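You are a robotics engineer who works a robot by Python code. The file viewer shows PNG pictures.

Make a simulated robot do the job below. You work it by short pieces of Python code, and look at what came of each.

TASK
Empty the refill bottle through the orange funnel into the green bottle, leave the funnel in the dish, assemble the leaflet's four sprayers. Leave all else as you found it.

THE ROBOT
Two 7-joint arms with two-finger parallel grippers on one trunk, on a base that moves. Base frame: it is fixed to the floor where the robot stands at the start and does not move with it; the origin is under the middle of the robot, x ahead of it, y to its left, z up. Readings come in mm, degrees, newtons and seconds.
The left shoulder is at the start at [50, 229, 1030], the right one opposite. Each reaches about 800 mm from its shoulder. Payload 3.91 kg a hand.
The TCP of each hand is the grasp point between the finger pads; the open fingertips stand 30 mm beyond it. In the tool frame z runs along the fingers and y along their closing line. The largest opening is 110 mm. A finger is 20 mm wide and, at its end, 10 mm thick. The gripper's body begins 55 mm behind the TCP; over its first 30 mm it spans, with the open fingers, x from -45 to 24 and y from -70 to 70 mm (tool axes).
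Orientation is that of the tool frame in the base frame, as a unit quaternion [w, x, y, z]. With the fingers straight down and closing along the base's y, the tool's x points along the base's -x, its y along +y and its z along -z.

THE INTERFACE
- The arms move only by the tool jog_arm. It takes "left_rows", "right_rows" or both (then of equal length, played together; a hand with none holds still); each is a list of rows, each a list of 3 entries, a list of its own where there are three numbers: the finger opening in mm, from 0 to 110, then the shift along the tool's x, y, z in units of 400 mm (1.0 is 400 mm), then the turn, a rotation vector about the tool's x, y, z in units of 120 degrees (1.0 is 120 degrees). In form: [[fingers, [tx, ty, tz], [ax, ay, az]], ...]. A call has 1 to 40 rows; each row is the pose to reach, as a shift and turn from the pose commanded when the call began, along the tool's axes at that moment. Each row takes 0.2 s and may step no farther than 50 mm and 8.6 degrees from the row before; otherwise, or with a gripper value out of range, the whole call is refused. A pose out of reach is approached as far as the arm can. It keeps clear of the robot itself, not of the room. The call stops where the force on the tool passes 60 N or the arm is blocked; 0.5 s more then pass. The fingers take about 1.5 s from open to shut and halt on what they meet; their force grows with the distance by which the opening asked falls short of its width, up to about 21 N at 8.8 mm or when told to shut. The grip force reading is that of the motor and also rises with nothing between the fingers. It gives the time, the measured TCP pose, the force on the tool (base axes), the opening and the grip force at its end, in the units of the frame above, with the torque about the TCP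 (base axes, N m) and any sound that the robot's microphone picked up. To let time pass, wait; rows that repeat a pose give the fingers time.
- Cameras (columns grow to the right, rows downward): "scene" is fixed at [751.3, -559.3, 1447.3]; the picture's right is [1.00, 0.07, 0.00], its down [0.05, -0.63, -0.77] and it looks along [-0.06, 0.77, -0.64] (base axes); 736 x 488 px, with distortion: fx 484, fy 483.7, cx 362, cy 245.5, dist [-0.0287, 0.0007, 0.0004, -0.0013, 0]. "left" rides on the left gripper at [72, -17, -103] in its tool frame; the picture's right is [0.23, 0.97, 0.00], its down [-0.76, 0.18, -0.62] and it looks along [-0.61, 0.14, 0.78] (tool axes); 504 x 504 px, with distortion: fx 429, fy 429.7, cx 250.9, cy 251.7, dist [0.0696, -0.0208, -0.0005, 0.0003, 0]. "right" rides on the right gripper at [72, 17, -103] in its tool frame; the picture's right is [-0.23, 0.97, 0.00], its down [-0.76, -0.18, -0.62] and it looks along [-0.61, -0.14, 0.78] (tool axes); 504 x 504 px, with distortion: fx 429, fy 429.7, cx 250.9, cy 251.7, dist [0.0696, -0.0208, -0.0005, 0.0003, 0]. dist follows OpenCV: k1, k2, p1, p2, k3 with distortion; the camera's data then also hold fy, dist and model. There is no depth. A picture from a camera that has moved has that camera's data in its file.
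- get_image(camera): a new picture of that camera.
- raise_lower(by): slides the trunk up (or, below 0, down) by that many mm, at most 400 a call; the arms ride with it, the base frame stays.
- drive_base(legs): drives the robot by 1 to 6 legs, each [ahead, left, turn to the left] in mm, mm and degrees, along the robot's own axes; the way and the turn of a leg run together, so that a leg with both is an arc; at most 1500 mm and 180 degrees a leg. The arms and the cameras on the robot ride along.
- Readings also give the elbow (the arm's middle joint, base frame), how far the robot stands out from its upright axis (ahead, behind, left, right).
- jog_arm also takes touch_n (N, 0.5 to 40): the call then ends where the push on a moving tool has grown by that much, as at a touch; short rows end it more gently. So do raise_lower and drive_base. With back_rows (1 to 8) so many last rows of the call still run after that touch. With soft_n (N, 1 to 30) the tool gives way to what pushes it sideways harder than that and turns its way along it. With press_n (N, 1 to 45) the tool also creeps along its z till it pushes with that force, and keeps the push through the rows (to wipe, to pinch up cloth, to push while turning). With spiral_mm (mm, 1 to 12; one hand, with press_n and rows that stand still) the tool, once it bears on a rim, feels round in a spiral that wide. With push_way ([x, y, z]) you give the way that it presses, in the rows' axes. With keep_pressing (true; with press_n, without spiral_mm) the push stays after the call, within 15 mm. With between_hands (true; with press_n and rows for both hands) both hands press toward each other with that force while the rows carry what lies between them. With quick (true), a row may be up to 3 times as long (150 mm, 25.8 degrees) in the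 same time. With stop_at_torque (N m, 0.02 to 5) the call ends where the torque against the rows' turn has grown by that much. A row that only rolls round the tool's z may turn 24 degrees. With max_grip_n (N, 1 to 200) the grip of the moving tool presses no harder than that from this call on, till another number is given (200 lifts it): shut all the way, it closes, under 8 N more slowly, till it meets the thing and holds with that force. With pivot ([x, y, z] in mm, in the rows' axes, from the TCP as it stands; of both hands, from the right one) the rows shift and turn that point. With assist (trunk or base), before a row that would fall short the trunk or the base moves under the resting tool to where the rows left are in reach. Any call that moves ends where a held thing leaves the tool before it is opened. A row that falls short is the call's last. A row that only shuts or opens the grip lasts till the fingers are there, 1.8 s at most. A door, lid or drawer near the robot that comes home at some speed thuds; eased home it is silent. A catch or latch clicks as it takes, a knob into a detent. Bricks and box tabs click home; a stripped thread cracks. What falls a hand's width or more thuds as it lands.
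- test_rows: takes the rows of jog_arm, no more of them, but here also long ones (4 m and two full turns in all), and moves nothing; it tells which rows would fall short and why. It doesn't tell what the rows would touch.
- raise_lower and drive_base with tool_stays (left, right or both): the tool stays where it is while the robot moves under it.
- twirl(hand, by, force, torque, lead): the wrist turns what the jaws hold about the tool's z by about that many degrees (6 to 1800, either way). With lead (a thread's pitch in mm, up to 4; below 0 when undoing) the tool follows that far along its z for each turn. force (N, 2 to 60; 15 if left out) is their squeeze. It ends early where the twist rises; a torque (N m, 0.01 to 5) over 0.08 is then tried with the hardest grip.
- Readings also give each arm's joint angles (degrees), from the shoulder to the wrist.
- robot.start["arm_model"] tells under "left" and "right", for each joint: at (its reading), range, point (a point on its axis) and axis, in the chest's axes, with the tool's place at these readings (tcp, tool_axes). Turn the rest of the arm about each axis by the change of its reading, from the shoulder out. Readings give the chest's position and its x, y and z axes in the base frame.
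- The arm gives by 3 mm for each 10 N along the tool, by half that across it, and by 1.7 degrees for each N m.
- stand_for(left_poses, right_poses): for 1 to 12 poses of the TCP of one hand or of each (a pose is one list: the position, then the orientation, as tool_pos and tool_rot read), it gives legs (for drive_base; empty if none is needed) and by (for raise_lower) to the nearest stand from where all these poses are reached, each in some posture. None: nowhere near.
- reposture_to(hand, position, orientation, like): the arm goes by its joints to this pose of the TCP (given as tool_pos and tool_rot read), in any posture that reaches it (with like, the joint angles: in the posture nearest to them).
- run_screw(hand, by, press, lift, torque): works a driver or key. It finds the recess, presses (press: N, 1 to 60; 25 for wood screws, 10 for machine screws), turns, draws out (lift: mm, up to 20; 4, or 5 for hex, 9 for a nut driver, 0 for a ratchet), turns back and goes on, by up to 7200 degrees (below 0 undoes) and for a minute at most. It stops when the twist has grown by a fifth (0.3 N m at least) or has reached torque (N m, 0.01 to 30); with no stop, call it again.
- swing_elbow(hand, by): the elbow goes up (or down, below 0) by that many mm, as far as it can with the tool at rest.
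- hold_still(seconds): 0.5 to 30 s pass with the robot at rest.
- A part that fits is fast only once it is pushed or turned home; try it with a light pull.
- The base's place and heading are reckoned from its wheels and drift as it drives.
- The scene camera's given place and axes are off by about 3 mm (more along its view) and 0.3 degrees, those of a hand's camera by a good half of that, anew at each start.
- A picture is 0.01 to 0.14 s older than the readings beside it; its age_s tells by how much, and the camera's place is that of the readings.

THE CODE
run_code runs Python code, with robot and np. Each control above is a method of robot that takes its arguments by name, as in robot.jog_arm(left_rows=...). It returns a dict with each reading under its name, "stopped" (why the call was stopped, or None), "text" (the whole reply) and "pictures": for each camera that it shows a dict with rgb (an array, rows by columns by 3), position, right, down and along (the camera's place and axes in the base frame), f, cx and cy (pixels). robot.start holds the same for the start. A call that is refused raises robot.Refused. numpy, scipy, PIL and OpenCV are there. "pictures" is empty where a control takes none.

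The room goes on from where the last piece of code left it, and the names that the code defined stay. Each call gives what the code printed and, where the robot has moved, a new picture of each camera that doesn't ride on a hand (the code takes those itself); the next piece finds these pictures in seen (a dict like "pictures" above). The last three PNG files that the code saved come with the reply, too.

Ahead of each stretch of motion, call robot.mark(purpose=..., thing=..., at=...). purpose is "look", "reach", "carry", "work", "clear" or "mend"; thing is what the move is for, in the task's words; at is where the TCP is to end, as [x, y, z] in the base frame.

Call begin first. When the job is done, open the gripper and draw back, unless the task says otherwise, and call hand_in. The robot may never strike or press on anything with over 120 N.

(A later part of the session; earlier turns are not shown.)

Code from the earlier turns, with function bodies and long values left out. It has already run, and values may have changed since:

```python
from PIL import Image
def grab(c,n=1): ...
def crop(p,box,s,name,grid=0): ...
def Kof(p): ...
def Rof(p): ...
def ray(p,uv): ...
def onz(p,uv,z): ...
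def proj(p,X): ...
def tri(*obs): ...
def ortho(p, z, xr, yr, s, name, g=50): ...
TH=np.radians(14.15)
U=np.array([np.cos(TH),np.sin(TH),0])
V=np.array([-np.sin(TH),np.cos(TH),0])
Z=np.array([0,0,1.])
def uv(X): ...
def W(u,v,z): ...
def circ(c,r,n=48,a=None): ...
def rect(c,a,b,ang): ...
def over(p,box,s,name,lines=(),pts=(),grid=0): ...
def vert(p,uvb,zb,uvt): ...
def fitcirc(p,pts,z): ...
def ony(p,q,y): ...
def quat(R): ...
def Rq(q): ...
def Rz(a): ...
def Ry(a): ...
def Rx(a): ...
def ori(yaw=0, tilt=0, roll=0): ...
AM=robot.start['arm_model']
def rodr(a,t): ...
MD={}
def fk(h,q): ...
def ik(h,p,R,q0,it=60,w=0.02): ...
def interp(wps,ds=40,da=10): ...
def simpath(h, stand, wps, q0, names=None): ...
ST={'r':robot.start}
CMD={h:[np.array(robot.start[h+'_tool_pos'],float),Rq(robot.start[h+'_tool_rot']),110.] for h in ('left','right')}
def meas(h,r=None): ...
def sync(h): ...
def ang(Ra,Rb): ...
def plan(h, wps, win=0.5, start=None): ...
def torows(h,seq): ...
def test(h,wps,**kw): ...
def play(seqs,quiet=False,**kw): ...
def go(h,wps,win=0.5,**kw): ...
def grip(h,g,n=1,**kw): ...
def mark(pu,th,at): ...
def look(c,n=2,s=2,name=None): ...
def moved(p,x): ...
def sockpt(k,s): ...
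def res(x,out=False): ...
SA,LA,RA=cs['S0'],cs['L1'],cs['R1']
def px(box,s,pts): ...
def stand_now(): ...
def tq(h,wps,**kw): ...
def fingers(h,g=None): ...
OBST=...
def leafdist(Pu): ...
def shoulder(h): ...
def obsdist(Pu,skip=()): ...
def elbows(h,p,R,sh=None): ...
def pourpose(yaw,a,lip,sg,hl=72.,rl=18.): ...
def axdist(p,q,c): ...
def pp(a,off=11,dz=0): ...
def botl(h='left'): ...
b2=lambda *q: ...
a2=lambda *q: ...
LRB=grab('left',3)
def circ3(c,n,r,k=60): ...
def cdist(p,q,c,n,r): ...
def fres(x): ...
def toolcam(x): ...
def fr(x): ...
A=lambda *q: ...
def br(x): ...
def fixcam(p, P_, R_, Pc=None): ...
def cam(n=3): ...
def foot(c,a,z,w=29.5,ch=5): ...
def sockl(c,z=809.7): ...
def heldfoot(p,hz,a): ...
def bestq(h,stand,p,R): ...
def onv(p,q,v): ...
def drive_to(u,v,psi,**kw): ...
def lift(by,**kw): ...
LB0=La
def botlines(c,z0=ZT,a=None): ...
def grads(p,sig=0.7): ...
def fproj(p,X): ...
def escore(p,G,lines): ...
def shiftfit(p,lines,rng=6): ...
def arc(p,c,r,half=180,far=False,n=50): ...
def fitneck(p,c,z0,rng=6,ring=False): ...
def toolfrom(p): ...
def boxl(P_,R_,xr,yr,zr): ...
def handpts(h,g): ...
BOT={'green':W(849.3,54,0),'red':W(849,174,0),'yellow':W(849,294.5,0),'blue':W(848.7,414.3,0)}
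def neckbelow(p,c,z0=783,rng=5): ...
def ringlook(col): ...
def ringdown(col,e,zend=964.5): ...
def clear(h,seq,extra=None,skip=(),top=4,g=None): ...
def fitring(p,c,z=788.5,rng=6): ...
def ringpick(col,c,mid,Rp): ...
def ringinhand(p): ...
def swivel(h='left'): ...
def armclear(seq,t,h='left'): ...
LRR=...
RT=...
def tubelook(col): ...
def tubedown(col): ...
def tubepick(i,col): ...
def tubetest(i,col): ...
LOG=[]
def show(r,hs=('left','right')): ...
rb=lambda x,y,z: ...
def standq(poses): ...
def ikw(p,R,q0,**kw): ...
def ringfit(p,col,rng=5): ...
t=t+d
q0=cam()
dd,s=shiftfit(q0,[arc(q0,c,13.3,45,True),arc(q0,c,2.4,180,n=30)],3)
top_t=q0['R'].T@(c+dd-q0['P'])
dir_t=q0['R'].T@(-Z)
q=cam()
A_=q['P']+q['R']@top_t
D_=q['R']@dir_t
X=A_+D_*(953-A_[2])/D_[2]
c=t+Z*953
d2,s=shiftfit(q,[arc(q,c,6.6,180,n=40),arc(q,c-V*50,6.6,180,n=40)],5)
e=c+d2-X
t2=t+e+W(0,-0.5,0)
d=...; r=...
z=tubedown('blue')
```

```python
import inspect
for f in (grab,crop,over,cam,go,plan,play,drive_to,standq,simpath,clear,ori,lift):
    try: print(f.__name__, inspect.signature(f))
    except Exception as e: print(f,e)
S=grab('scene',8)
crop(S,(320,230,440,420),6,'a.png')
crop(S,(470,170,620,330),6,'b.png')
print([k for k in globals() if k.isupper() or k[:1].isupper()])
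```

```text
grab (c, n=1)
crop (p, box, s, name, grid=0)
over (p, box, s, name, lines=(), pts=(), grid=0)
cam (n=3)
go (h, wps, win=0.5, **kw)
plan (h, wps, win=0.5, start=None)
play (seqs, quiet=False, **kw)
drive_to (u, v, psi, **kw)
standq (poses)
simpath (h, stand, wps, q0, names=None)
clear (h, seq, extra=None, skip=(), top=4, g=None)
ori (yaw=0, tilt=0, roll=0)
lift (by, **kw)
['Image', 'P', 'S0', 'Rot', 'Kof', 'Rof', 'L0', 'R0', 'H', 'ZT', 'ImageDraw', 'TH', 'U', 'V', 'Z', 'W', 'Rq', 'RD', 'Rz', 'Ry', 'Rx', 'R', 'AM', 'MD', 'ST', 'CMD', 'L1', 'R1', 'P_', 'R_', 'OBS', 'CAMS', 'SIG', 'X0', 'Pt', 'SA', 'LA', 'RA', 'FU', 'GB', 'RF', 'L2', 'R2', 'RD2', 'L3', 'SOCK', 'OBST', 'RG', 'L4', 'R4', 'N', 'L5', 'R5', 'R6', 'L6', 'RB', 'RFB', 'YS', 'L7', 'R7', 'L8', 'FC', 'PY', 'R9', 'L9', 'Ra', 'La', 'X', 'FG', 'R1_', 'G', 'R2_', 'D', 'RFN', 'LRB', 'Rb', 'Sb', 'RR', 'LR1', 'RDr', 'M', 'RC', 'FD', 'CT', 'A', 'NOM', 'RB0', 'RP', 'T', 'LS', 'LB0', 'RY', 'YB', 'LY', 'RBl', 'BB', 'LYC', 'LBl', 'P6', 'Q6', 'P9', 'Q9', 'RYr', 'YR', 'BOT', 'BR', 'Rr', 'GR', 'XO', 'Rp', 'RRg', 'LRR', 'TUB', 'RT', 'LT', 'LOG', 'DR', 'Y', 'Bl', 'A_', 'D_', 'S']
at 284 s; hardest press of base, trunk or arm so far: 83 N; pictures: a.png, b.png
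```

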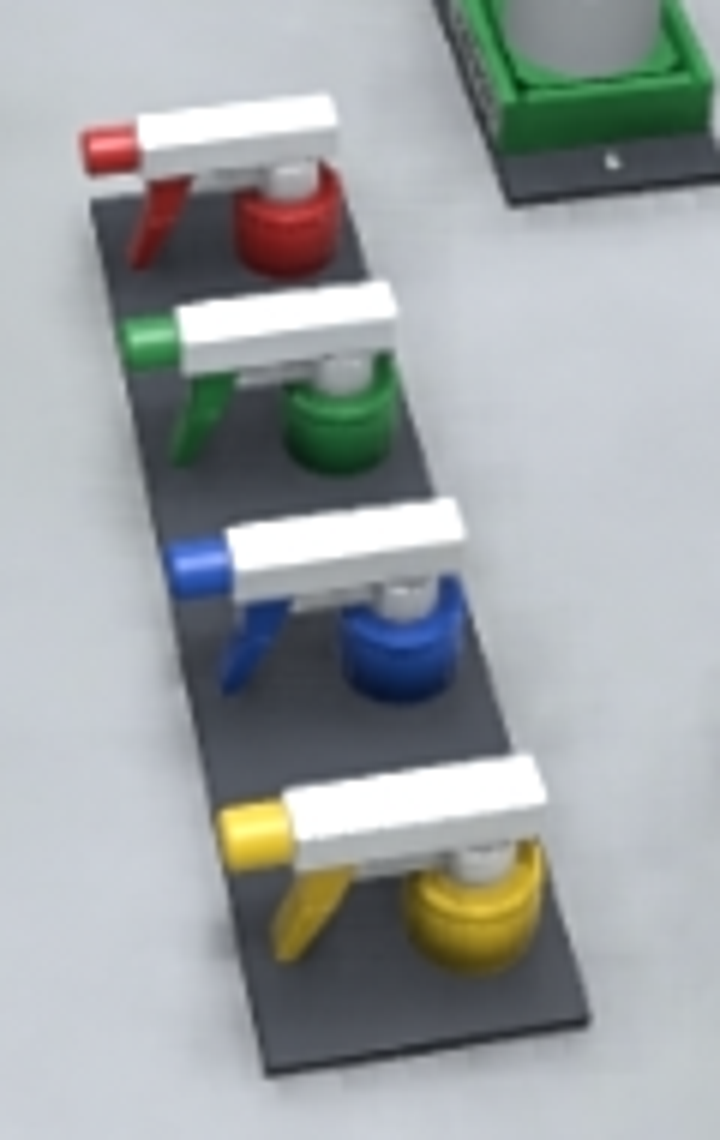

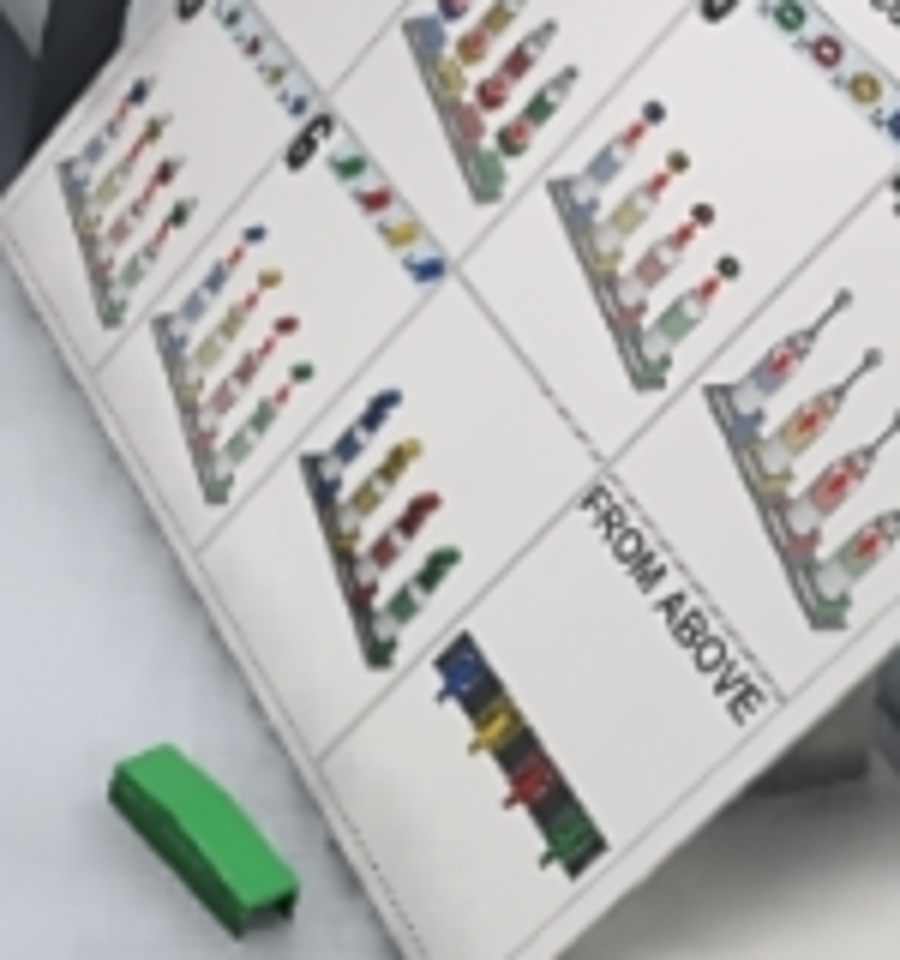

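```python
print(OBST)
print(stand_now(), shoulder('left'))
for n in ('RA','LRB','LB0','LRR'):
    p=globals()[n]; print(n, uv(np.array(p['position'])).round(0), p['rgb'].shape)
im=np.vstack([np.hstack([RA['rgb'],LRB['rgb']]),np.hstack([LB0['rgb'],LRR['rgb']])])
Image.fromarray(im).resize((1512,1512),Image.LANCZOS).save('a.png')
```

```text
{'refill': ('c', 655.3, 230, 25, 931), 'red': ('c', np.float64(849.0), np.float64(174.00000000000003), 28, 928), 'yellow': ('c', np.float64(849.0), np.float64(294.5), 28, 928), 'green': ('c', np.float64(849.3), np.float64(53.999999999999964), 28, 928), 'blue': ('c', np.float64(848.7000000000002), np.float64(414.3), 28, 928), 'rack': ('b', 1021, 1056, 172, 391, 973), 'table': ('b', 587, 1210, -900, 585, 779), 'wall': ('b', 1212, 1500, -900, 1000, 2500), 'heads': ('b', 655, 750, -300, -10, 845), 'socks': ('b', 808, 885, 15, 455, 810), 'greenN': ('c', np.float64(849.3), np.float64(53.999999999999964), 15, 963), 'redN': ('c', np.float64(849.0), np.float64(174.00000000000003), 15, 963), 'yellowN': ('c', np.float64(849.0), np.float64(294.5), 15, 963), 'blueN': ('c', np.float64(848.7000000000002), np.float64(414.3), 15, 963)}
(np.float64(331.0195898796985), np.float64(271.9291104605688), np.float64(-31.25), np.float64(1203.5)) [ 369.1  549.1 1203.6]
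RA [ 599.   89. 1262.] (504, 504, 3)
LRB [ 729.  225. 1158.] (504, 504, 3)
LB0 [ 929. -145. 1247.] (504, 504, 3)
LRR [814. -99. 951.] (504, 504, 3)
at 284 s; hardest press of base, trunk or arm so far: 83 N; pictures: a.png
```

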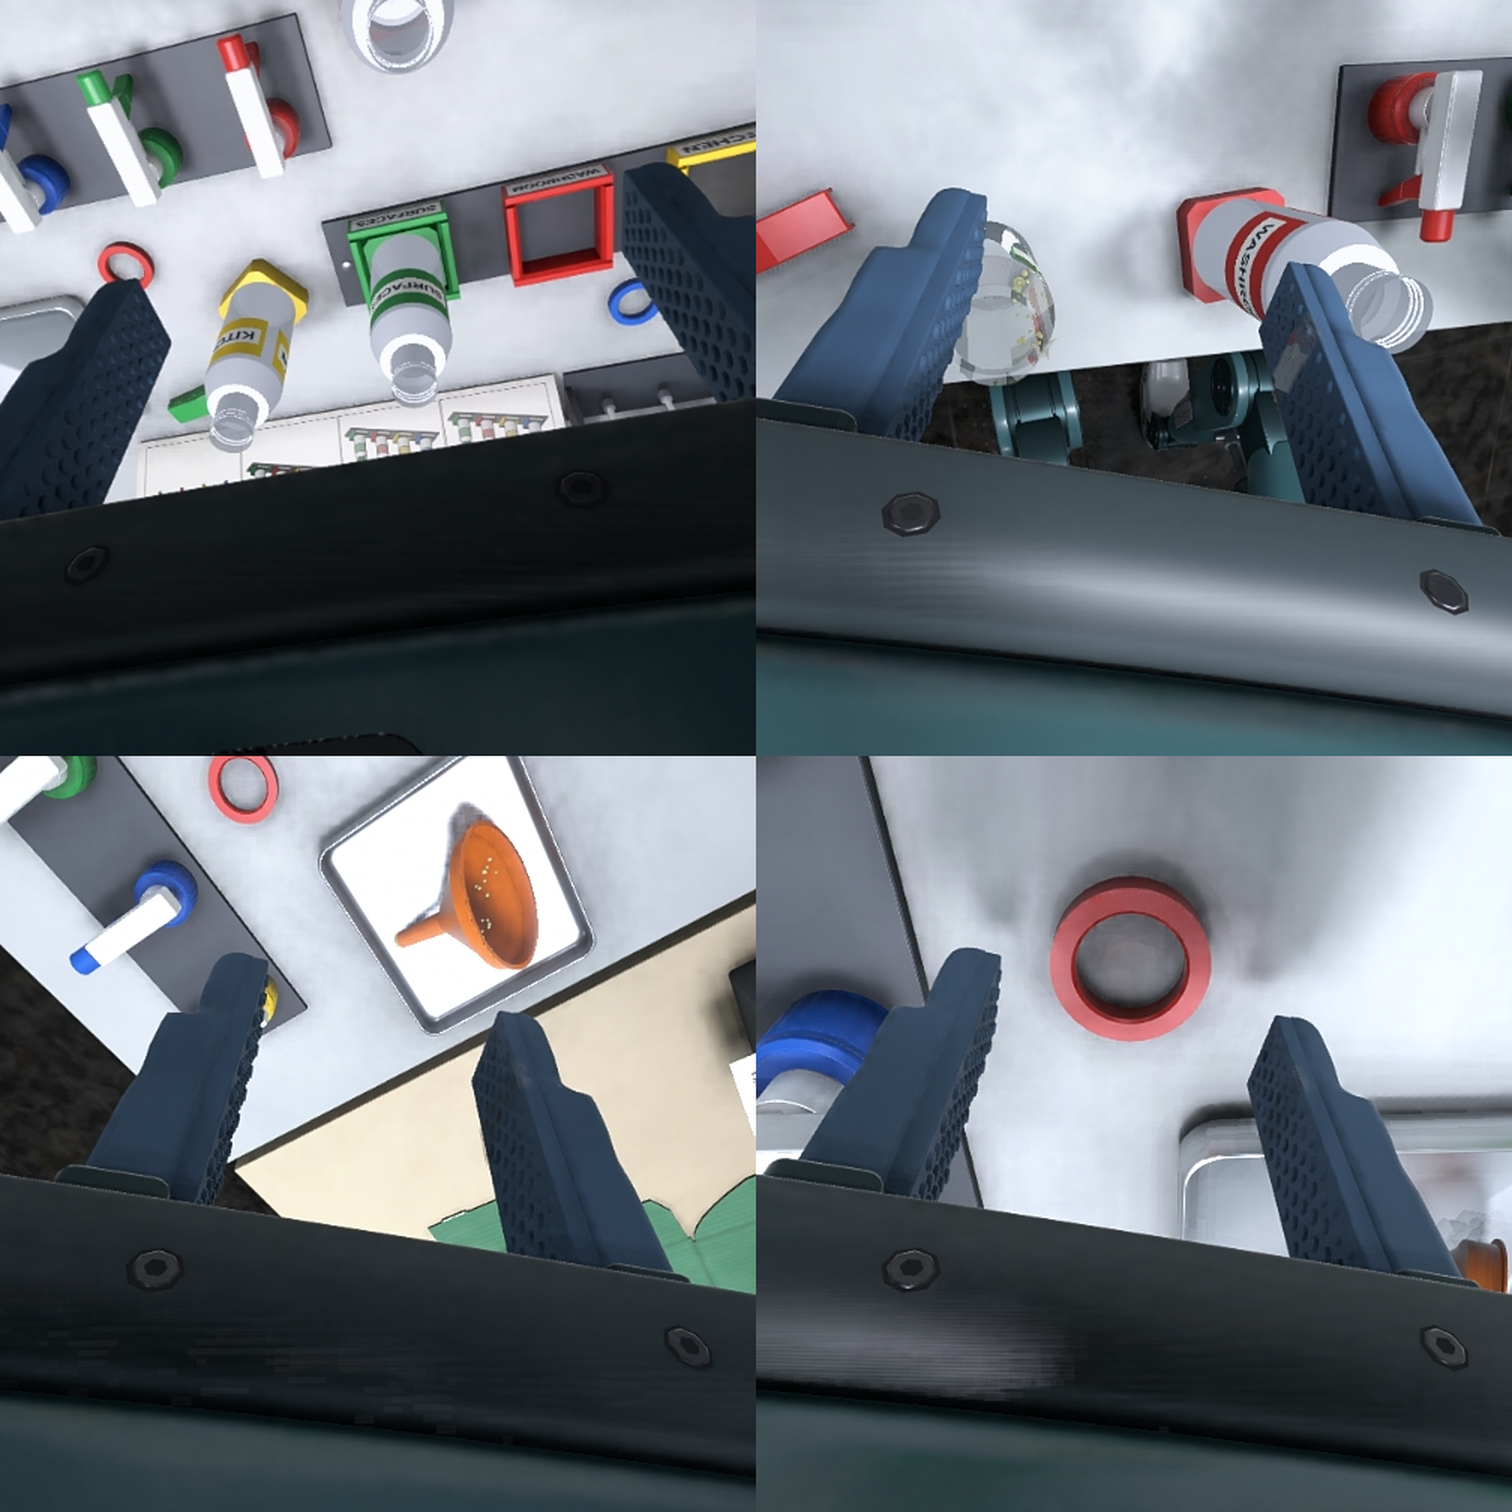

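```python
HD={'red':W(730,-12,0),'green':W(730,-101,0),'blue':W(730,-190,0),'yellow':W(730,-281,0)}
q0=ST['r']['left_joints'] if 'left_joints' in ST['r'] else None
print([k for k in ST['r'].keys()])
print({j:(AM['left'][j] if isinstance(AM['left'],dict) else None) for j in list(AM['left'])[:1]} if isinstance(AM['left'],dict) else AM['left'])
```

```text
['stopped', 'text', 'time_s', 'left_tool_pos', 'left_tool_rot', 'left_contact_force', 'left_torque', 'left_finger_gap', 'left_grip_force', 'left_joint angles', 'left_elbow', 'right_tool_pos', 'right_tool_rot', 'right_contact_force', 'right_torque', 'right_finger_gap', 'right_grip_force', 'right_joint angles', 'right_elbow', "left joints allow a turn about the tool's z of", 'trunk travel left (down, up)', 'robot x, y, heading', 'stands out', 'chest position', 'chest axes', 'hardest press of base, trunk or arm so far', 'stops so far', 'stopped in row 6 (left hand)', 'pictures']
{'at': [0.67, 113.78, 15.08, 106.13, 117.41, -97.33, 20.97]}
at 284 s; hardest press of base, trunk or arm so far: 83 N; pictures: none, as the robot has not moved
```

```python
q0=np.array(ST['r']['left_joint angles']); print(MD['left']['lo'],MD['left']['hi'])
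for st in [(330,-60,-31,1204),(325,-100,-20,1204),(375,-130,-10,1104),(380,-90,-20,1104),(380,-50,-31,1104)]:
    print(st)
    Rb=Rz(np.degrees(TH)+st[2]); print(' shoulder',uv(Rb@np.array([50,229,0])+W(*st[:2],0)).round())
    wp=[];nm=[]
    for c in ('green','yellow','blue'):
        wp+=[(HD[c]+Z*1040,ori(0)),(HD[c]+Z*858,ori(0)),(HD[c]+Z*1060,ori(0)),(BOT[c]+Z*1060,ori(0)),(BOT[c]+Z*1018,ori(0))]; nm+=[c+' over','pick','up','bot over','bot']
    simpath('left',st,wp,q0,nm)
```

```text
0 [104.  78. -97. 114.  95. -95.  67.] elb [ 714.  326. 1222.] wr [ 849.   59. 1250.]
  bot err 0 worst 0 [ 96.  79. -95. 115.  91. -90.  67.] elb [ 714.  327. 1210.] wr [ 849.   59. 1208.]
  yellow over err 0 worst 0 [100.  16. -99.  90. 100. -84. 104.] elb [ 781.   14. 1256.] wr [ 730. -281. 1230.]
  pick err 0 worst 0 [ 75.  14. -99.  83.  77. -76. 102.] elb [ 772.    7. 1123.] wr [ 730. -281. 1048.]
  up err 0 worst 0 [102.  16. -97.  90. 101. -87. 103.] elb [ 780.   15. 1264.] wr [ 730. -281. 1250.]
  bot over err 0 worst 0 [ 62. 112. -64. 104. 100. -88.  25.] elb [ 569.  406. 1259.] wr [ 850.  298. 1250.]
  bot err 0 worst 0 [ 55. 112. -67. 104. 100. -78.  25.] elb [ 575.  403. 1268.] wr [ 850.  298. 1208.]
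  blue over err 0 worst 0 [101.  33. -99. 109.  98. -85. 107.] elb [ 797.  102. 1255.] wr [ 730. -190. 1230.]
  pick err 0 worst 0 [ 74.  31. -99. 102.  72. -77. 106.] elb [ 790.   95. 1123.] wr [ 730. -190. 1048.]
  up err 0 worst 0 [104.  33. -98. 109. 101. -86. 106.] elb [ 795.  103. 1266.] wr [ 730. -190. 1250.]
  bot over err 0 worst 0 [ 54. 118. -67.  86. 107. -82.   1.] elb [ 551.  404. 1286.] wr [ 849.  418. 1250.]
  bot err 0 worst 0 [ 55. 116. -74.  86. 106. -76.   1.] elb [ 557.  405. 1278.] wr [ 849.  418. 1208.]
(325, -100, -20, 1204)
 shoulder [450.  98.   0.]
  green over err 0 worst 0 [102.  42. -99. 119.  98. -85.  96.] elb [ 740.  199. 1252.] wr [ 730. -101. 1230.]
  pick err 0 worst 0 [ 72.  40. -99. 111.  69. -77.  95.] elb [ 736.  190. 1124.] wr [ 730. -101. 1048.]
  up err 0 worst 0 [104.  42. -97. 118. 100. -87.  95.] elb [ 738.  199. 1261.] wr [ 730. -101. 1250.]
  bot over err 0 worst 0 [ 105.   65. -100.  105.   97.  -92.   59.] elb [ 679.  306. 1238.] wr [ 849.   59. 1250.]
  bot err 0 worst 0 [ 97.  66. -98. 106.  92. -88.  59.] elb [ 680.  307. 1220.] wr [ 849.   59. 1208.]
  yellow over err 0 worst 0 [100.   8. -98.  86. 101. -84.  97.] elb [ 746.   18. 1256.] wr [ 730. -281. 1230.]
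  pick err 0 worst 0 [ 75.   7. -99.  79.  77. -77.  95.] elb [ 737.   11. 1121.] wr [ 730. -281. 1048.]
  up err 0 worst 0 [102.   9. -96.  86. 102. -86.  97.] elb [ 745.   19. 1265.] wr [ 730. -281. 1250.]
  bot over err 0 worst 0 [ 92.  92. -84.  93.  90. -98.  21.] elb [ 566.  386. 1207.] wr [ 850.  298. 1250.]
  bot err 0 worst 0 [ 83.  92. -82.  93.  90. -90.  21.] elb [ 563.  388. 1206.] wr [ 850.  298. 1208.]
  blue over err 0 worst 0 [102.  25. -99. 105.  99. -84.  99.] elb [ 756.  108. 1260.] wr [ 730. -190. 1230.]
  pick err 0 worst 0 [  75.   23. -100.   98.   73.  -76.   98.] elb [ 750.  100. 1124.] wr [ 730. -190. 1048.]
  up err 0 worst 0 [103.  25. -97. 105. 101. -86.  98.] elb [ 754.  109. 1269.] wr [ 730. -190. 1250.]
  bot over err 0 worst 0 [ 72.  95. -65.  73.  90. -97.  -1.] elb [ 551.  392. 1215.] wr [ 849.  418. 1250.]
  bot err 0 worst 0 [ 64.  96. -66.  74.  93. -88.  -1.] elb [ 549.  392. 1217.] wr [ 849.  418. 1208.]
(375, -130, -10, 1104)
 shoulder [464.  87.   0.]
  green over err 0 worst 0 [119.  34. -97. 118. 116. -88.  92.] elb [ 723.  200. 1233.] wr [ 730. -101. 1230.]
  pick err 0 worst 0 [  92.   33. -103.  122.   85.  -79.   99.] elb [ 756.  193. 1107.] wr [ 730. -101. 1048.]
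  up err 0 worst 0 [121.  34. -95. 116. 118. -90.  91.] elb [ 719.  199. 1240.] wr [ 730. -101. 1250.]
  bot over err 0 worst 0 [ 122.   55. -105.  103.  110.  -98.   57.] elb [ 671.  296. 1204.] wr [ 849.   59. 1250.]
  bot err 0 worst 0 [ 116.   57. -104.  106.  106.  -94.   58.] elb [ 674.  302. 1182.] wr [ 849.   59. 1208.]
  yellow over err 0 worst 0 [115.   0. -94.  87. 115. -88.  95.] elb [ 739.   20. 1232.] wr [ 730. -281. 1230.]
  pick err 0 worst 0 [  91.   -0. -101.   91.   91.  -79.  101.] elb [ 766.   12. 1104.] wr [ 730. -281. 1048.]
  up err 0 worst 0 [116.   0. -92.  85. 116. -90.  94.] elb [ 735.   19. 1240.] wr [ 730. -281. 1250.]
  bot over err 0 worst 0 [ 125.   80. -104.   89.   96. -110.   19.] elb [ 579.  373. 1143.] wr [ 850.  298. 1250.]
  bot err 0 worst 0 [ 117.   82. -101.   92.   94. -105.   20.] elb [ 571.  377. 1127.] wr [ 850.  298. 1208.]
  blue over err 0 worst 0 [117.  17. -95. 105. 116. -86.  96.] elb [ 742.  110. 1240.] wr [ 730. -190. 1230.]
  pick err 0 worst 0 [  93.   16. -103.  109.   88.  -78.  103.] elb [ 774.  100. 1113.] wr [ 730. -190. 1048.]
  up err 0 worst 0 [118.  17. -93. 103. 117. -89.  95.] elb [ 739.  111. 1246.] wr [ 730. -190. 1250.]
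  bot over err 0 worst 0 [ 124.   81. -102.   68.   86. -112.   -5.] elb [ 573.  376. 1138.] wr [ 849.  418. 1250.]
  bot err 0 worst 0 [ 116.   84.  -99.   72.   87. -107.   -4.] elb [ 563.  381. 1123.] wr [ 849.  418. 1208.]
(380, -90, -20, 1104)
 shoulder [505. 108.   0.]
  green over err 0 worst 0 [120.  38. -97. 122. 117. -88. 102.] elb [ 774.  196. 1232.] wr [ 730. -101. 1230.]
  pick err 0 worst 0 [  91.   38. -103.  126.   83.  -79.  109.] elb [ 807.  184. 1105.] wr [ 730. -101. 1048.]
  up err 0 worst 0 [122.  38. -95. 120. 119. -90. 101.] elb [ 771.  197. 1239.] wr [ 730. -101. 1250.]
  bot over err 0 worst 0 [ 125.   65. -105.  111.  110. -101.   67.] elb [ 716.  321. 1187.] wr [ 849.   59. 1250.]
  bot err 0 worst 0 [ 119.   67. -104.  115.  105.  -97.   67.] elb [ 718.  326. 1167.] wr [ 849.   59. 1208.]
  yellow over err 0 worst 0 [115.   5. -95.  88. 115. -88. 102.] elb [ 773.   17. 1232.] wr [ 730. -281. 1230.]
  pick err 0 worst 0 [  91.    4. -101.   92.   91.  -79.  107.] elb [ 799.    6. 1106.] wr [ 730. -281. 1048.]
  up err 0 worst 0 [116.   5. -94.  86. 116. -90. 101.] elb [ 769.   17. 1240.] wr [ 730. -281. 1250.]
  bot over err 15 worst 15 [  96.   95.  -68.  101.   95. -114.   27.] elb [ 605.  402. 1111.] wr [ 850.  298. 1250.]
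  bot err 0 worst 0 [  68.  100.  -53.  104.   98. -105.   26.] elb [ 581.  408. 1129.] wr [ 850.  298. 1208.]
  blue over err 0 worst 0 [118.  21. -96. 107. 116. -87. 104.] elb [ 785.  105. 1240.] wr [ 730. -190. 1230.]
  pick err 0 worst 0 [  92.   20. -103.  111.   88.  -78.  111.] elb [ 815.   91. 1112.] wr [ 730. -190. 1048.]
  up err 0 worst 0 [119.  21. -94. 106. 118. -89. 103.] elb [ 781.  106. 1246.] wr [ 730. -190. 1250.]
  bot over err 0 worst 15 [ 28. 119. -34.  82. 116. -91.  -3.] elb [ 550.  385. 1237.] wr [ 849.  418. 1250.]
  bot err 0 worst 0 [ 31. 117. -41.  86. 114. -85.  -2.] elb [ 550.  391. 1224.] wr [ 849.  418. 1208.]
(380, -50, -31, 1104)
 shoulder [541. 121.   0.]
  green over err 0 worst 0 [122.  44. -98. 125. 117. -89. 111.] elb [ 818.  186. 1227.] wr [ 730. -101. 1230.]
  pick err 0 worst 0 [  90.   44. -103.  129.   82.  -80.  117.] elb [ 847.  171. 1102.] wr [ 730. -101. 1048.]
  up err 0 worst 0 [124.  43. -96. 123. 120. -91. 110.] elb [ 815.  187. 1234.] wr [ 730. -101. 1250.]
  bot over err 0 worst 0 [ 128.   75. -103.  118.  110. -106.   76.] elb [ 761.  332. 1161.] wr [ 849.   59. 1250.]
  bot err 0 worst 0 [ 120.   78. -102.  122.  105. -102.   76.] elb [ 759.  338. 1143.] wr [ 849.   59. 1208.]
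  yellow over err 0 worst 0 [115.  11. -97.  90. 114. -88. 107.] elb [ 802.   11. 1231.] wr [ 730. -281. 1230.]
  pick err 0 worst 0 [  91.   11. -101.   93.   91.  -79.  113.] elb [ 826.   -2. 1107.] wr [ 730. -281. 1048.]
  up err 0 worst 0 [116.  11. -96.  88. 116. -90. 107.] elb [ 799.   12. 1239.] wr [ 730. -281. 1250.]
  bot over err 0 worst 12 [ 48. 127. -44. 109. 116. -92.  24.] elb [ 568.  402. 1232.] wr [ 850.  298. 1250.]
  bot err 0 worst 0 [ 50. 126. -51. 113. 112. -86.  25.] elb [ 570.  407. 1221.] wr [ 850.  298. 1208.]
  blue over err 44 worst 44 [-57. 146.  77. 110. 119. -83. 109.] elb [ 816.  139. 1247.] wr [ 766. -158. 1239.]
  pick err 96 worst 96 [-65. 146.  59. 116.  97. -61. 118.] elb [ 834.  130. 1207.] wr [ 783. -144. 1094.]
  up err 45 worst 76 [-55. 146.  78. 108. 121. -85. 108.] elb [ 812.  141. 1254.] wr [ 766. -156. 1260.]
  bot over err 0 worst 8 [ 52. 130. -55.  92. 114. -92.   1.] elb [ 549.  405. 1229.] wr [ 849.  418. 1250.]
  bot err 0 worst 0 [ 55. 129. -62.  95. 111. -87.   2.] elb [ 548.  410. 1215.] wr [ 849.  418. 1208.]
at 284 s; hardest press of base, trunk or arm so far: 83 N; pictures: none, as the robot has not moved
```

```python
print(MD['left']['lo'],MD['left']['hi'], ST['r']['stands out'], ST['r']['trunk travel left (down, up)'])
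RP_=np.array([uv(np.array(l['right_tool_pos'])) for l in LOG]); k=RP_[:,1].argmin(); print('right hand min v',RP_[k].round(), 'max u',RP_[RP_[:,0].argmax()].round())
print(sorted({tuple(np.round(np.r_[uv(np.r_[l['robot x, y, heading'][:2],0])[:2],l['robot x, y, heading'][2]-14.15]).astype(int).tolist()) for l in LOG}))
for st in [(330,-70,-12,1204)]:
    wp=[];nm=[]
    for c in ('green','yellow','blue'):
        wp+=[(HD[c]+Z*1040,ori(0)),(HD[c]+Z*858,ori(0)),(HD[c]+Z*1060,ori(0)),(BOT[c]+Z*1060,ori(0)),(BOT[c]+Z*1018,ori(0))]; nm+=[c+' over','pick','up','bot over','bot']
    simpath('left',st,wp,q0,nm)
Rr=grab('right',2); Ll=cam()
Image.fromarray(np.hstack([Rr['rgb'],Ll['rgb']])).resize((1512,756),Image.LANCZOS).save('a.png')
```

```text
[ -66.  -23. -147.    2. -164. -115. -172.] [170. 147. 147. 144. 164. 115. 172.] [515.0, 295.0, 598.0, 574.0] [-424.0, 79.0]
right hand min v [ 390. -480. 1000.] max u [ 543. -304.  999.]
[(326, 128, -45), (327, 128, -45), (329, 270, -31), (390, 130, -45)]
  green over err 0 worst 0 [102.  26. -99. 108.  99. -83.  93.] elb [ 727.  198. 1261.] wr [ 730. -101. 1230.]
  pick err 0 worst 0 [  75.   24. -101.  101.   73.  -77.   92.] elb [ 723.  190. 1124.] wr [ 730. -101. 1048.]
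  up err 0 worst 0 [104.  26. -97. 108. 102. -85.  93.] elb [ 725.  199. 1270.] wr [ 730. -101. 1250.]
  bot over err 0 worst 0 [ 104.   48. -100.   97.   99.  -89.   60.] elb [ 684.  310. 1254.] wr [ 849.   59. 1250.]
  bot err 0 worst 0 [  98.   48. -100.   98.   95.  -85.   61.] elb [ 687.  311. 1230.] wr [ 849.   59. 1208.]
  yellow over err 0 worst 0 [ 98.  -8. -96.  70. 100. -86.  89.] elb [ 708.   18. 1247.] wr [ 730. -281. 1230.]
  pick err 0 worst 0 [ 72. -10. -96.  62.  76. -79.  86.] elb [ 691.   11. 1110.] wr [ 730. -281. 1048.]
  up err 0 worst 0 [100.  -8. -94.  70. 101. -88.  89.] elb [ 706.   19. 1255.] wr [ 730. -281. 1250.]
  bot over err 0 worst 0 [103.  77. -97.  92.  93. -95.  27.] elb [ 575.  416. 1221.] wr [ 850.  298. 1250.]
  bot err 0 worst 0 [ 95.  77. -95.  92.  91. -90.  27.] elb [ 574.  417. 1210.] wr [ 850.  298. 1208.]
  blue over err 0 worst 0 [101.   9. -98.  92. 101. -83.  94.] elb [ 730.  109. 1260.] wr [ 730. -190. 1230.]
  pick err 0 worst 0 [  75.    7. -100.   85.   76.  -77.   92.] elb [ 723.  102. 1121.] wr [ 730. -190. 1048.]
  up err 0 worst 0 [102.   9. -96.  92. 102. -86.  93.] elb [ 729.  110. 1269.] wr [ 730. -190. 1250.]
  bot over err 0 worst 0 [ 99.  82. -92.  76.  90. -97.   6.] elb [ 551.  428. 1213.] wr [ 849.  418. 1250.]
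  bot err 0 worst 0 [ 92.  83. -91.  77.  90. -90.   6.] elb [ 548.  429. 1205.] wr [ 849.  418. 1208.]
at 284 s; hardest press of base, trunk or arm so far: 83 N; pictures: a.png
```

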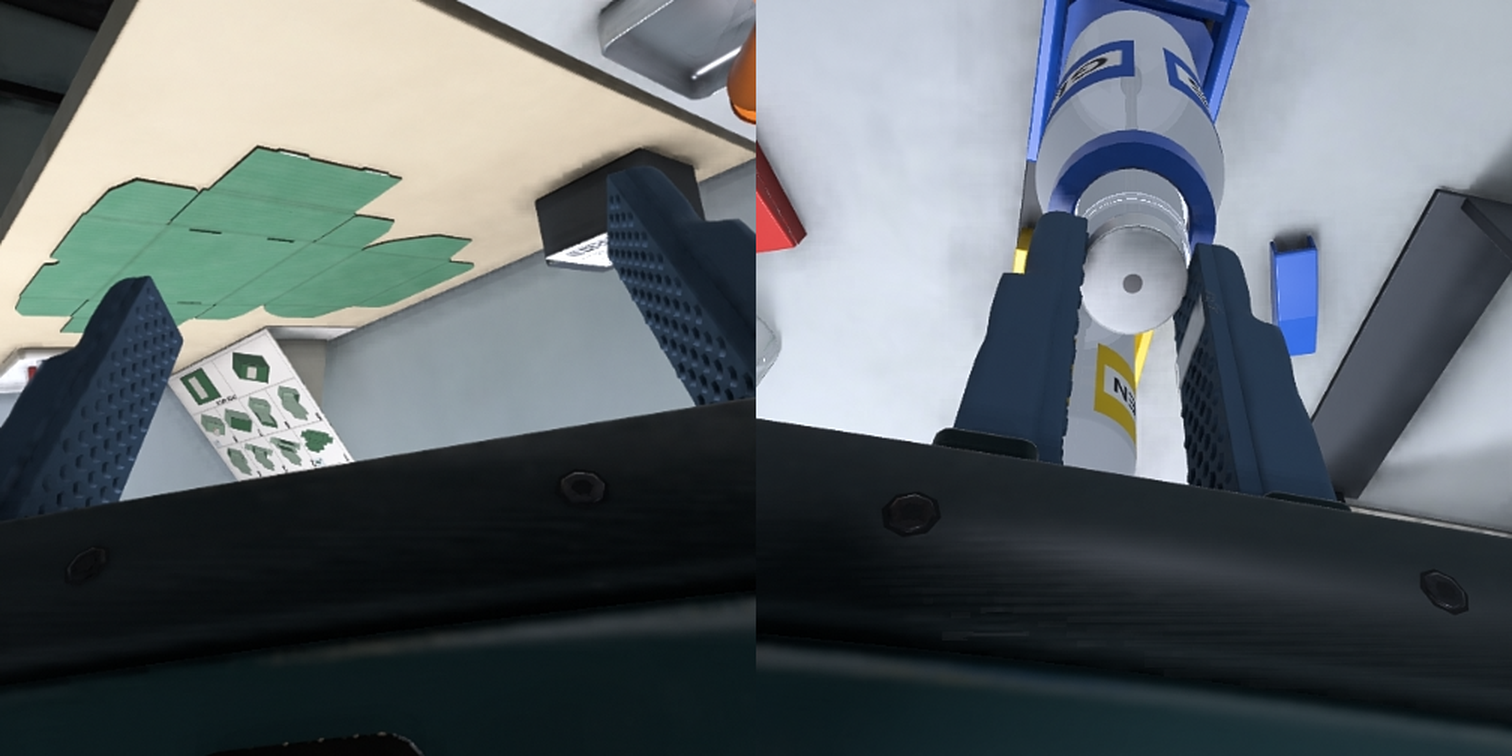

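```python
OBST['rack']=('b',1021,1056,172,391,953)
for c in BOT:
    u_,v_,_=uv(BOT[c]); OBST[c]=('c',u_,v_,28,928); OBST[c+'N']=('c',u_,v_,22,968)
OBST['dish']=('c',894,-307,90,868)
p0=CMD['left'][0].copy()
mark('clear','dip tube',np.r_[p0[:2],1045])
grip('left',46)
go('left',[(np.r_[p0[:2],1045],None,None,120)],win=0.3)
mark('reach','green spray head',HD['green']+Z*905)
drive_to(320,-50,-10)
```

```text
left uvz [848.3 417.8 991.9] cmd-err [ 0.   0.  -0.1] 0.0 deg gap 46.0 gf 0.0 F [-0.4 -0.3  0.1] T [0.03, 0.03, -0.03] q [ 114.   83. -120.  116.   90.  -83.  -27.] elb [ 697.  677. 1218.]
t 285.2 stopped: None | left joints allow a turn about the tool's z of: [140.0, -190.0] / hardest press of base, trunk or arm so far: 83 N / stops so far: 1
   chest z 1203.6 right q [  7.  61.  -6. 122.]
left uvz [ 848.1  419.6 1045.4] cmd-err [-0.2  1.8  0.4] 0.0 deg gap 46.0 gf 0.1 F [-0.5 -0.7 -0.2] T [0.03, -0.02, 0.03] q [ 118.   83. -114.  116.   94.  -92.  -27.] elb [ 697.  679. 1224.]
t 286.4 stopped: None | left joints allow a turn about the tool's z of: [140.0, -190.0] / hardest press of base, trunk or arm so far: 83 N / stops so far: 1
   chest z 1203.6 right q [  7.  61.  -6. 122.]
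left uvz [ 750.4  274.8 1044.5] cmd-err [0. 0. 0.] 0.0 deg gap 46.0 gf 0.1 F [-0.6 -0.4  0.1] T [-0.03, 0.01, 0.02] q [ 118.   83. -114.  116.   94.  -92.  -27.] elb [ 513.  461. 1223.]
right uvz [ 729.8 -509.2 1000.7] cmd-err [0. 0. 0.] 0.0 deg gap 103.5 gf 0.1 F [ 0.3  0.3 -0.7] T [0.01, 0.0, 0.0] q [   7.   61.   -6.  122. -143.   72. -138.] elb [ 328. -556. 1056.]
t 289.7 stopped: None | hardest press of base, trunk or arm so far: 83 N / stops so far: 1
   chest z 1203.5 right q [  7.  61.  -6. 122.]
stand [ 324.1  -51.2   -9.6 1203.5] shoulder [ 411.8  166.2 1203.4]
at 290 s; hardest press of base, trunk or arm so far: 83 N; pictures: scene
```

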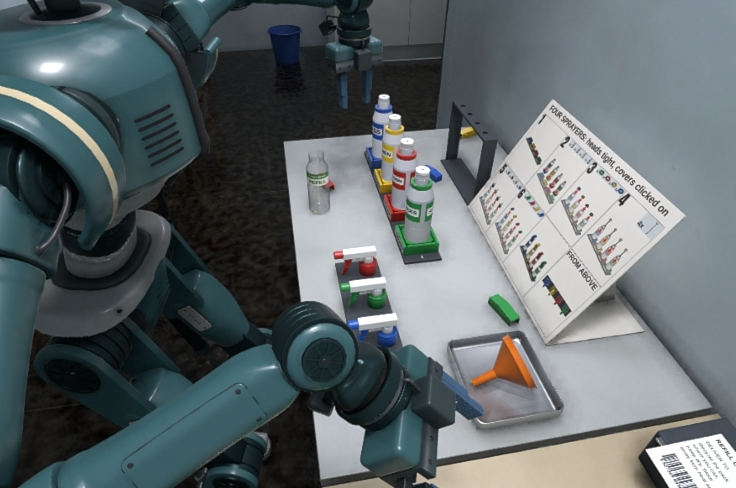

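```python
RH=ori(0)
LA1=cam()
wp=[(W(738,-60,1010),ori(-12),None,200),(HD['green']+Z*960,RH,None,160),(HD['green']+Z*905,RH,None,120)]
seq=plan('left',wp); clear('left',seq); n,t=tq('left',wp); print(n,t[:200])
if 'short' not in t:
    play({'left':seq})
    LH=cam()
    Image.fromarray(np.hstack([LA1['rgb'],LH['rgb']])).resize((1512,756),Image.LANCZOS).save('a.png')
    crop(LH,(130,0,380,250),4,'b.png',grid=10)
```

```text
clear [('heads', (30, 15, [-5.0, 29.0, 25.0])), ('redN', (64, 3, [-5.0, 29.0, 25.0])), ('greenN', (69, 6, [-5.0, 29.0, 25.0])), ('yellowN', (69, 0, [-5.0, 29.0, 25.0]))]
16 every row is in reach
left uvz [ 729.3 -101.6  905.5] cmd-err [-0.7 -0.6  0.5] 0.3 deg gap 46.0 gf 0.0 F [ 0.6 -0.5 -0.4] T [0.02, 0.0, 0.0] q [  95.   14. -116.   98.   92.  -65.   92.] elb [ 719.  170. 1221.]
t 293.2 stopped: None | left joints allow a turn about the tool's z of: [260.0, -80.0] / hardest press of base, trunk or arm so far: 83 N / stops so far: 1
   chest z 1205.1 right q [  7.  61.  -6. 122.]
at 293 s; hardest press of base, trunk or arm so far: 83 N; pictures: scene, a.png, b.png
```

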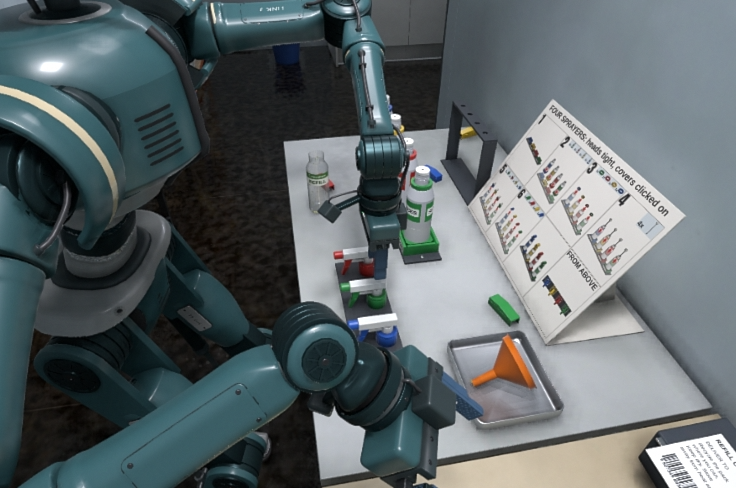

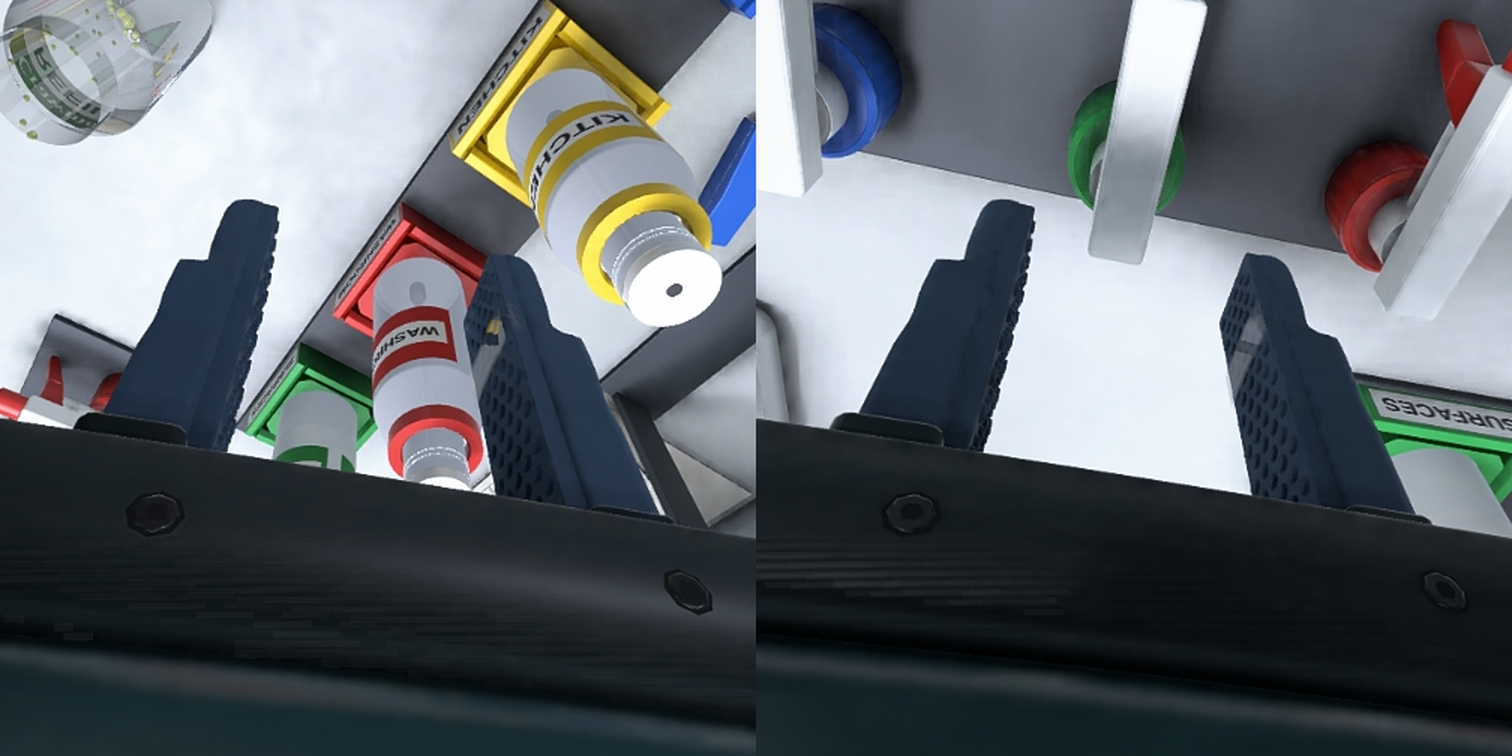

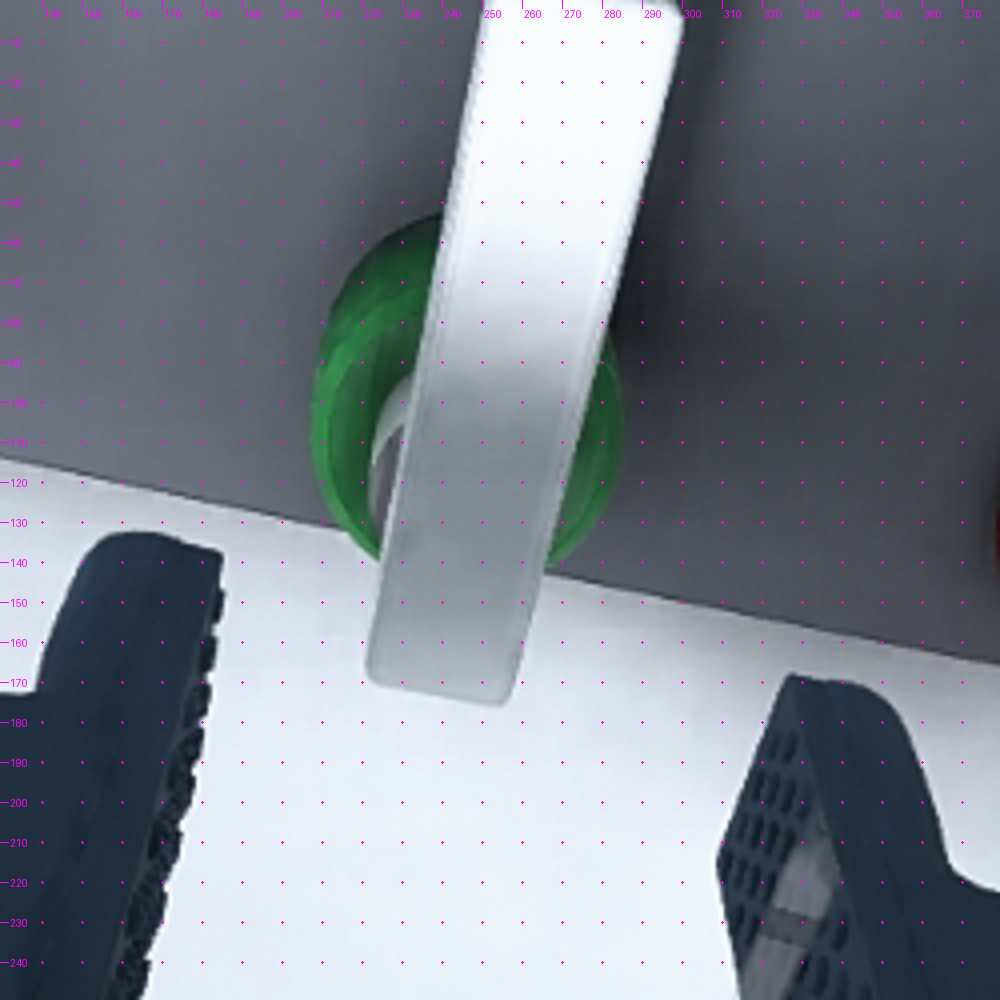

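```python
crop(LH,(364,0,504,230),6,'a.png',grid=10)
crop(LH,(0,0,130,150),7,'b.png',grid=10)
crop(LRB,(380,30,504,180),8,'c.png',grid=10)
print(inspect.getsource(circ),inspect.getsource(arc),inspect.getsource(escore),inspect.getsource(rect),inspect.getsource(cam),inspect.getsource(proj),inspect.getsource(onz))
print(ringfit(LA1,'yellow'))
```

```text
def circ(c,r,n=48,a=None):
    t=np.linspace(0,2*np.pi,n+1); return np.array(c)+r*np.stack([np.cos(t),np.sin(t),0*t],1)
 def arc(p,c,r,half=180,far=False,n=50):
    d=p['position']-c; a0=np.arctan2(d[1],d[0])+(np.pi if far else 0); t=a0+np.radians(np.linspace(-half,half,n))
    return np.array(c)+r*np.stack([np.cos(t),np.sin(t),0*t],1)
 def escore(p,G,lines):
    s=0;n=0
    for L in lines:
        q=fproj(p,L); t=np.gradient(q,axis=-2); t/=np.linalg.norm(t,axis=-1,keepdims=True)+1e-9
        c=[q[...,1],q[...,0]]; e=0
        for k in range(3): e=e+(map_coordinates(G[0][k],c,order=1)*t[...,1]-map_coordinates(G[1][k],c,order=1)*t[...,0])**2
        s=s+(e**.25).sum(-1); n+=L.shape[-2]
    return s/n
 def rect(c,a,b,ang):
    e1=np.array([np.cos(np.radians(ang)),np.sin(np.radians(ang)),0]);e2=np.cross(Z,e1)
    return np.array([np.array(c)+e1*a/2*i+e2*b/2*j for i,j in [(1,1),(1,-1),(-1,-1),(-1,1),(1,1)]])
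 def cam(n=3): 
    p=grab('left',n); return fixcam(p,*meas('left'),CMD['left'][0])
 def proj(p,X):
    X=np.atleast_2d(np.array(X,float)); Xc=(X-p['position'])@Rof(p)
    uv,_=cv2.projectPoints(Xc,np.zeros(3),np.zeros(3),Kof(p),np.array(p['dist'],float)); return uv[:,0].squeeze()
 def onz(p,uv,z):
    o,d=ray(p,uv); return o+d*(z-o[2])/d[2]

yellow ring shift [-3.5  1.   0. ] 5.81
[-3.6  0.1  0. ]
at 293 s; hardest press of base, trunk or arm so far: 83 N; pictures: a.png, b.png, c.png
```

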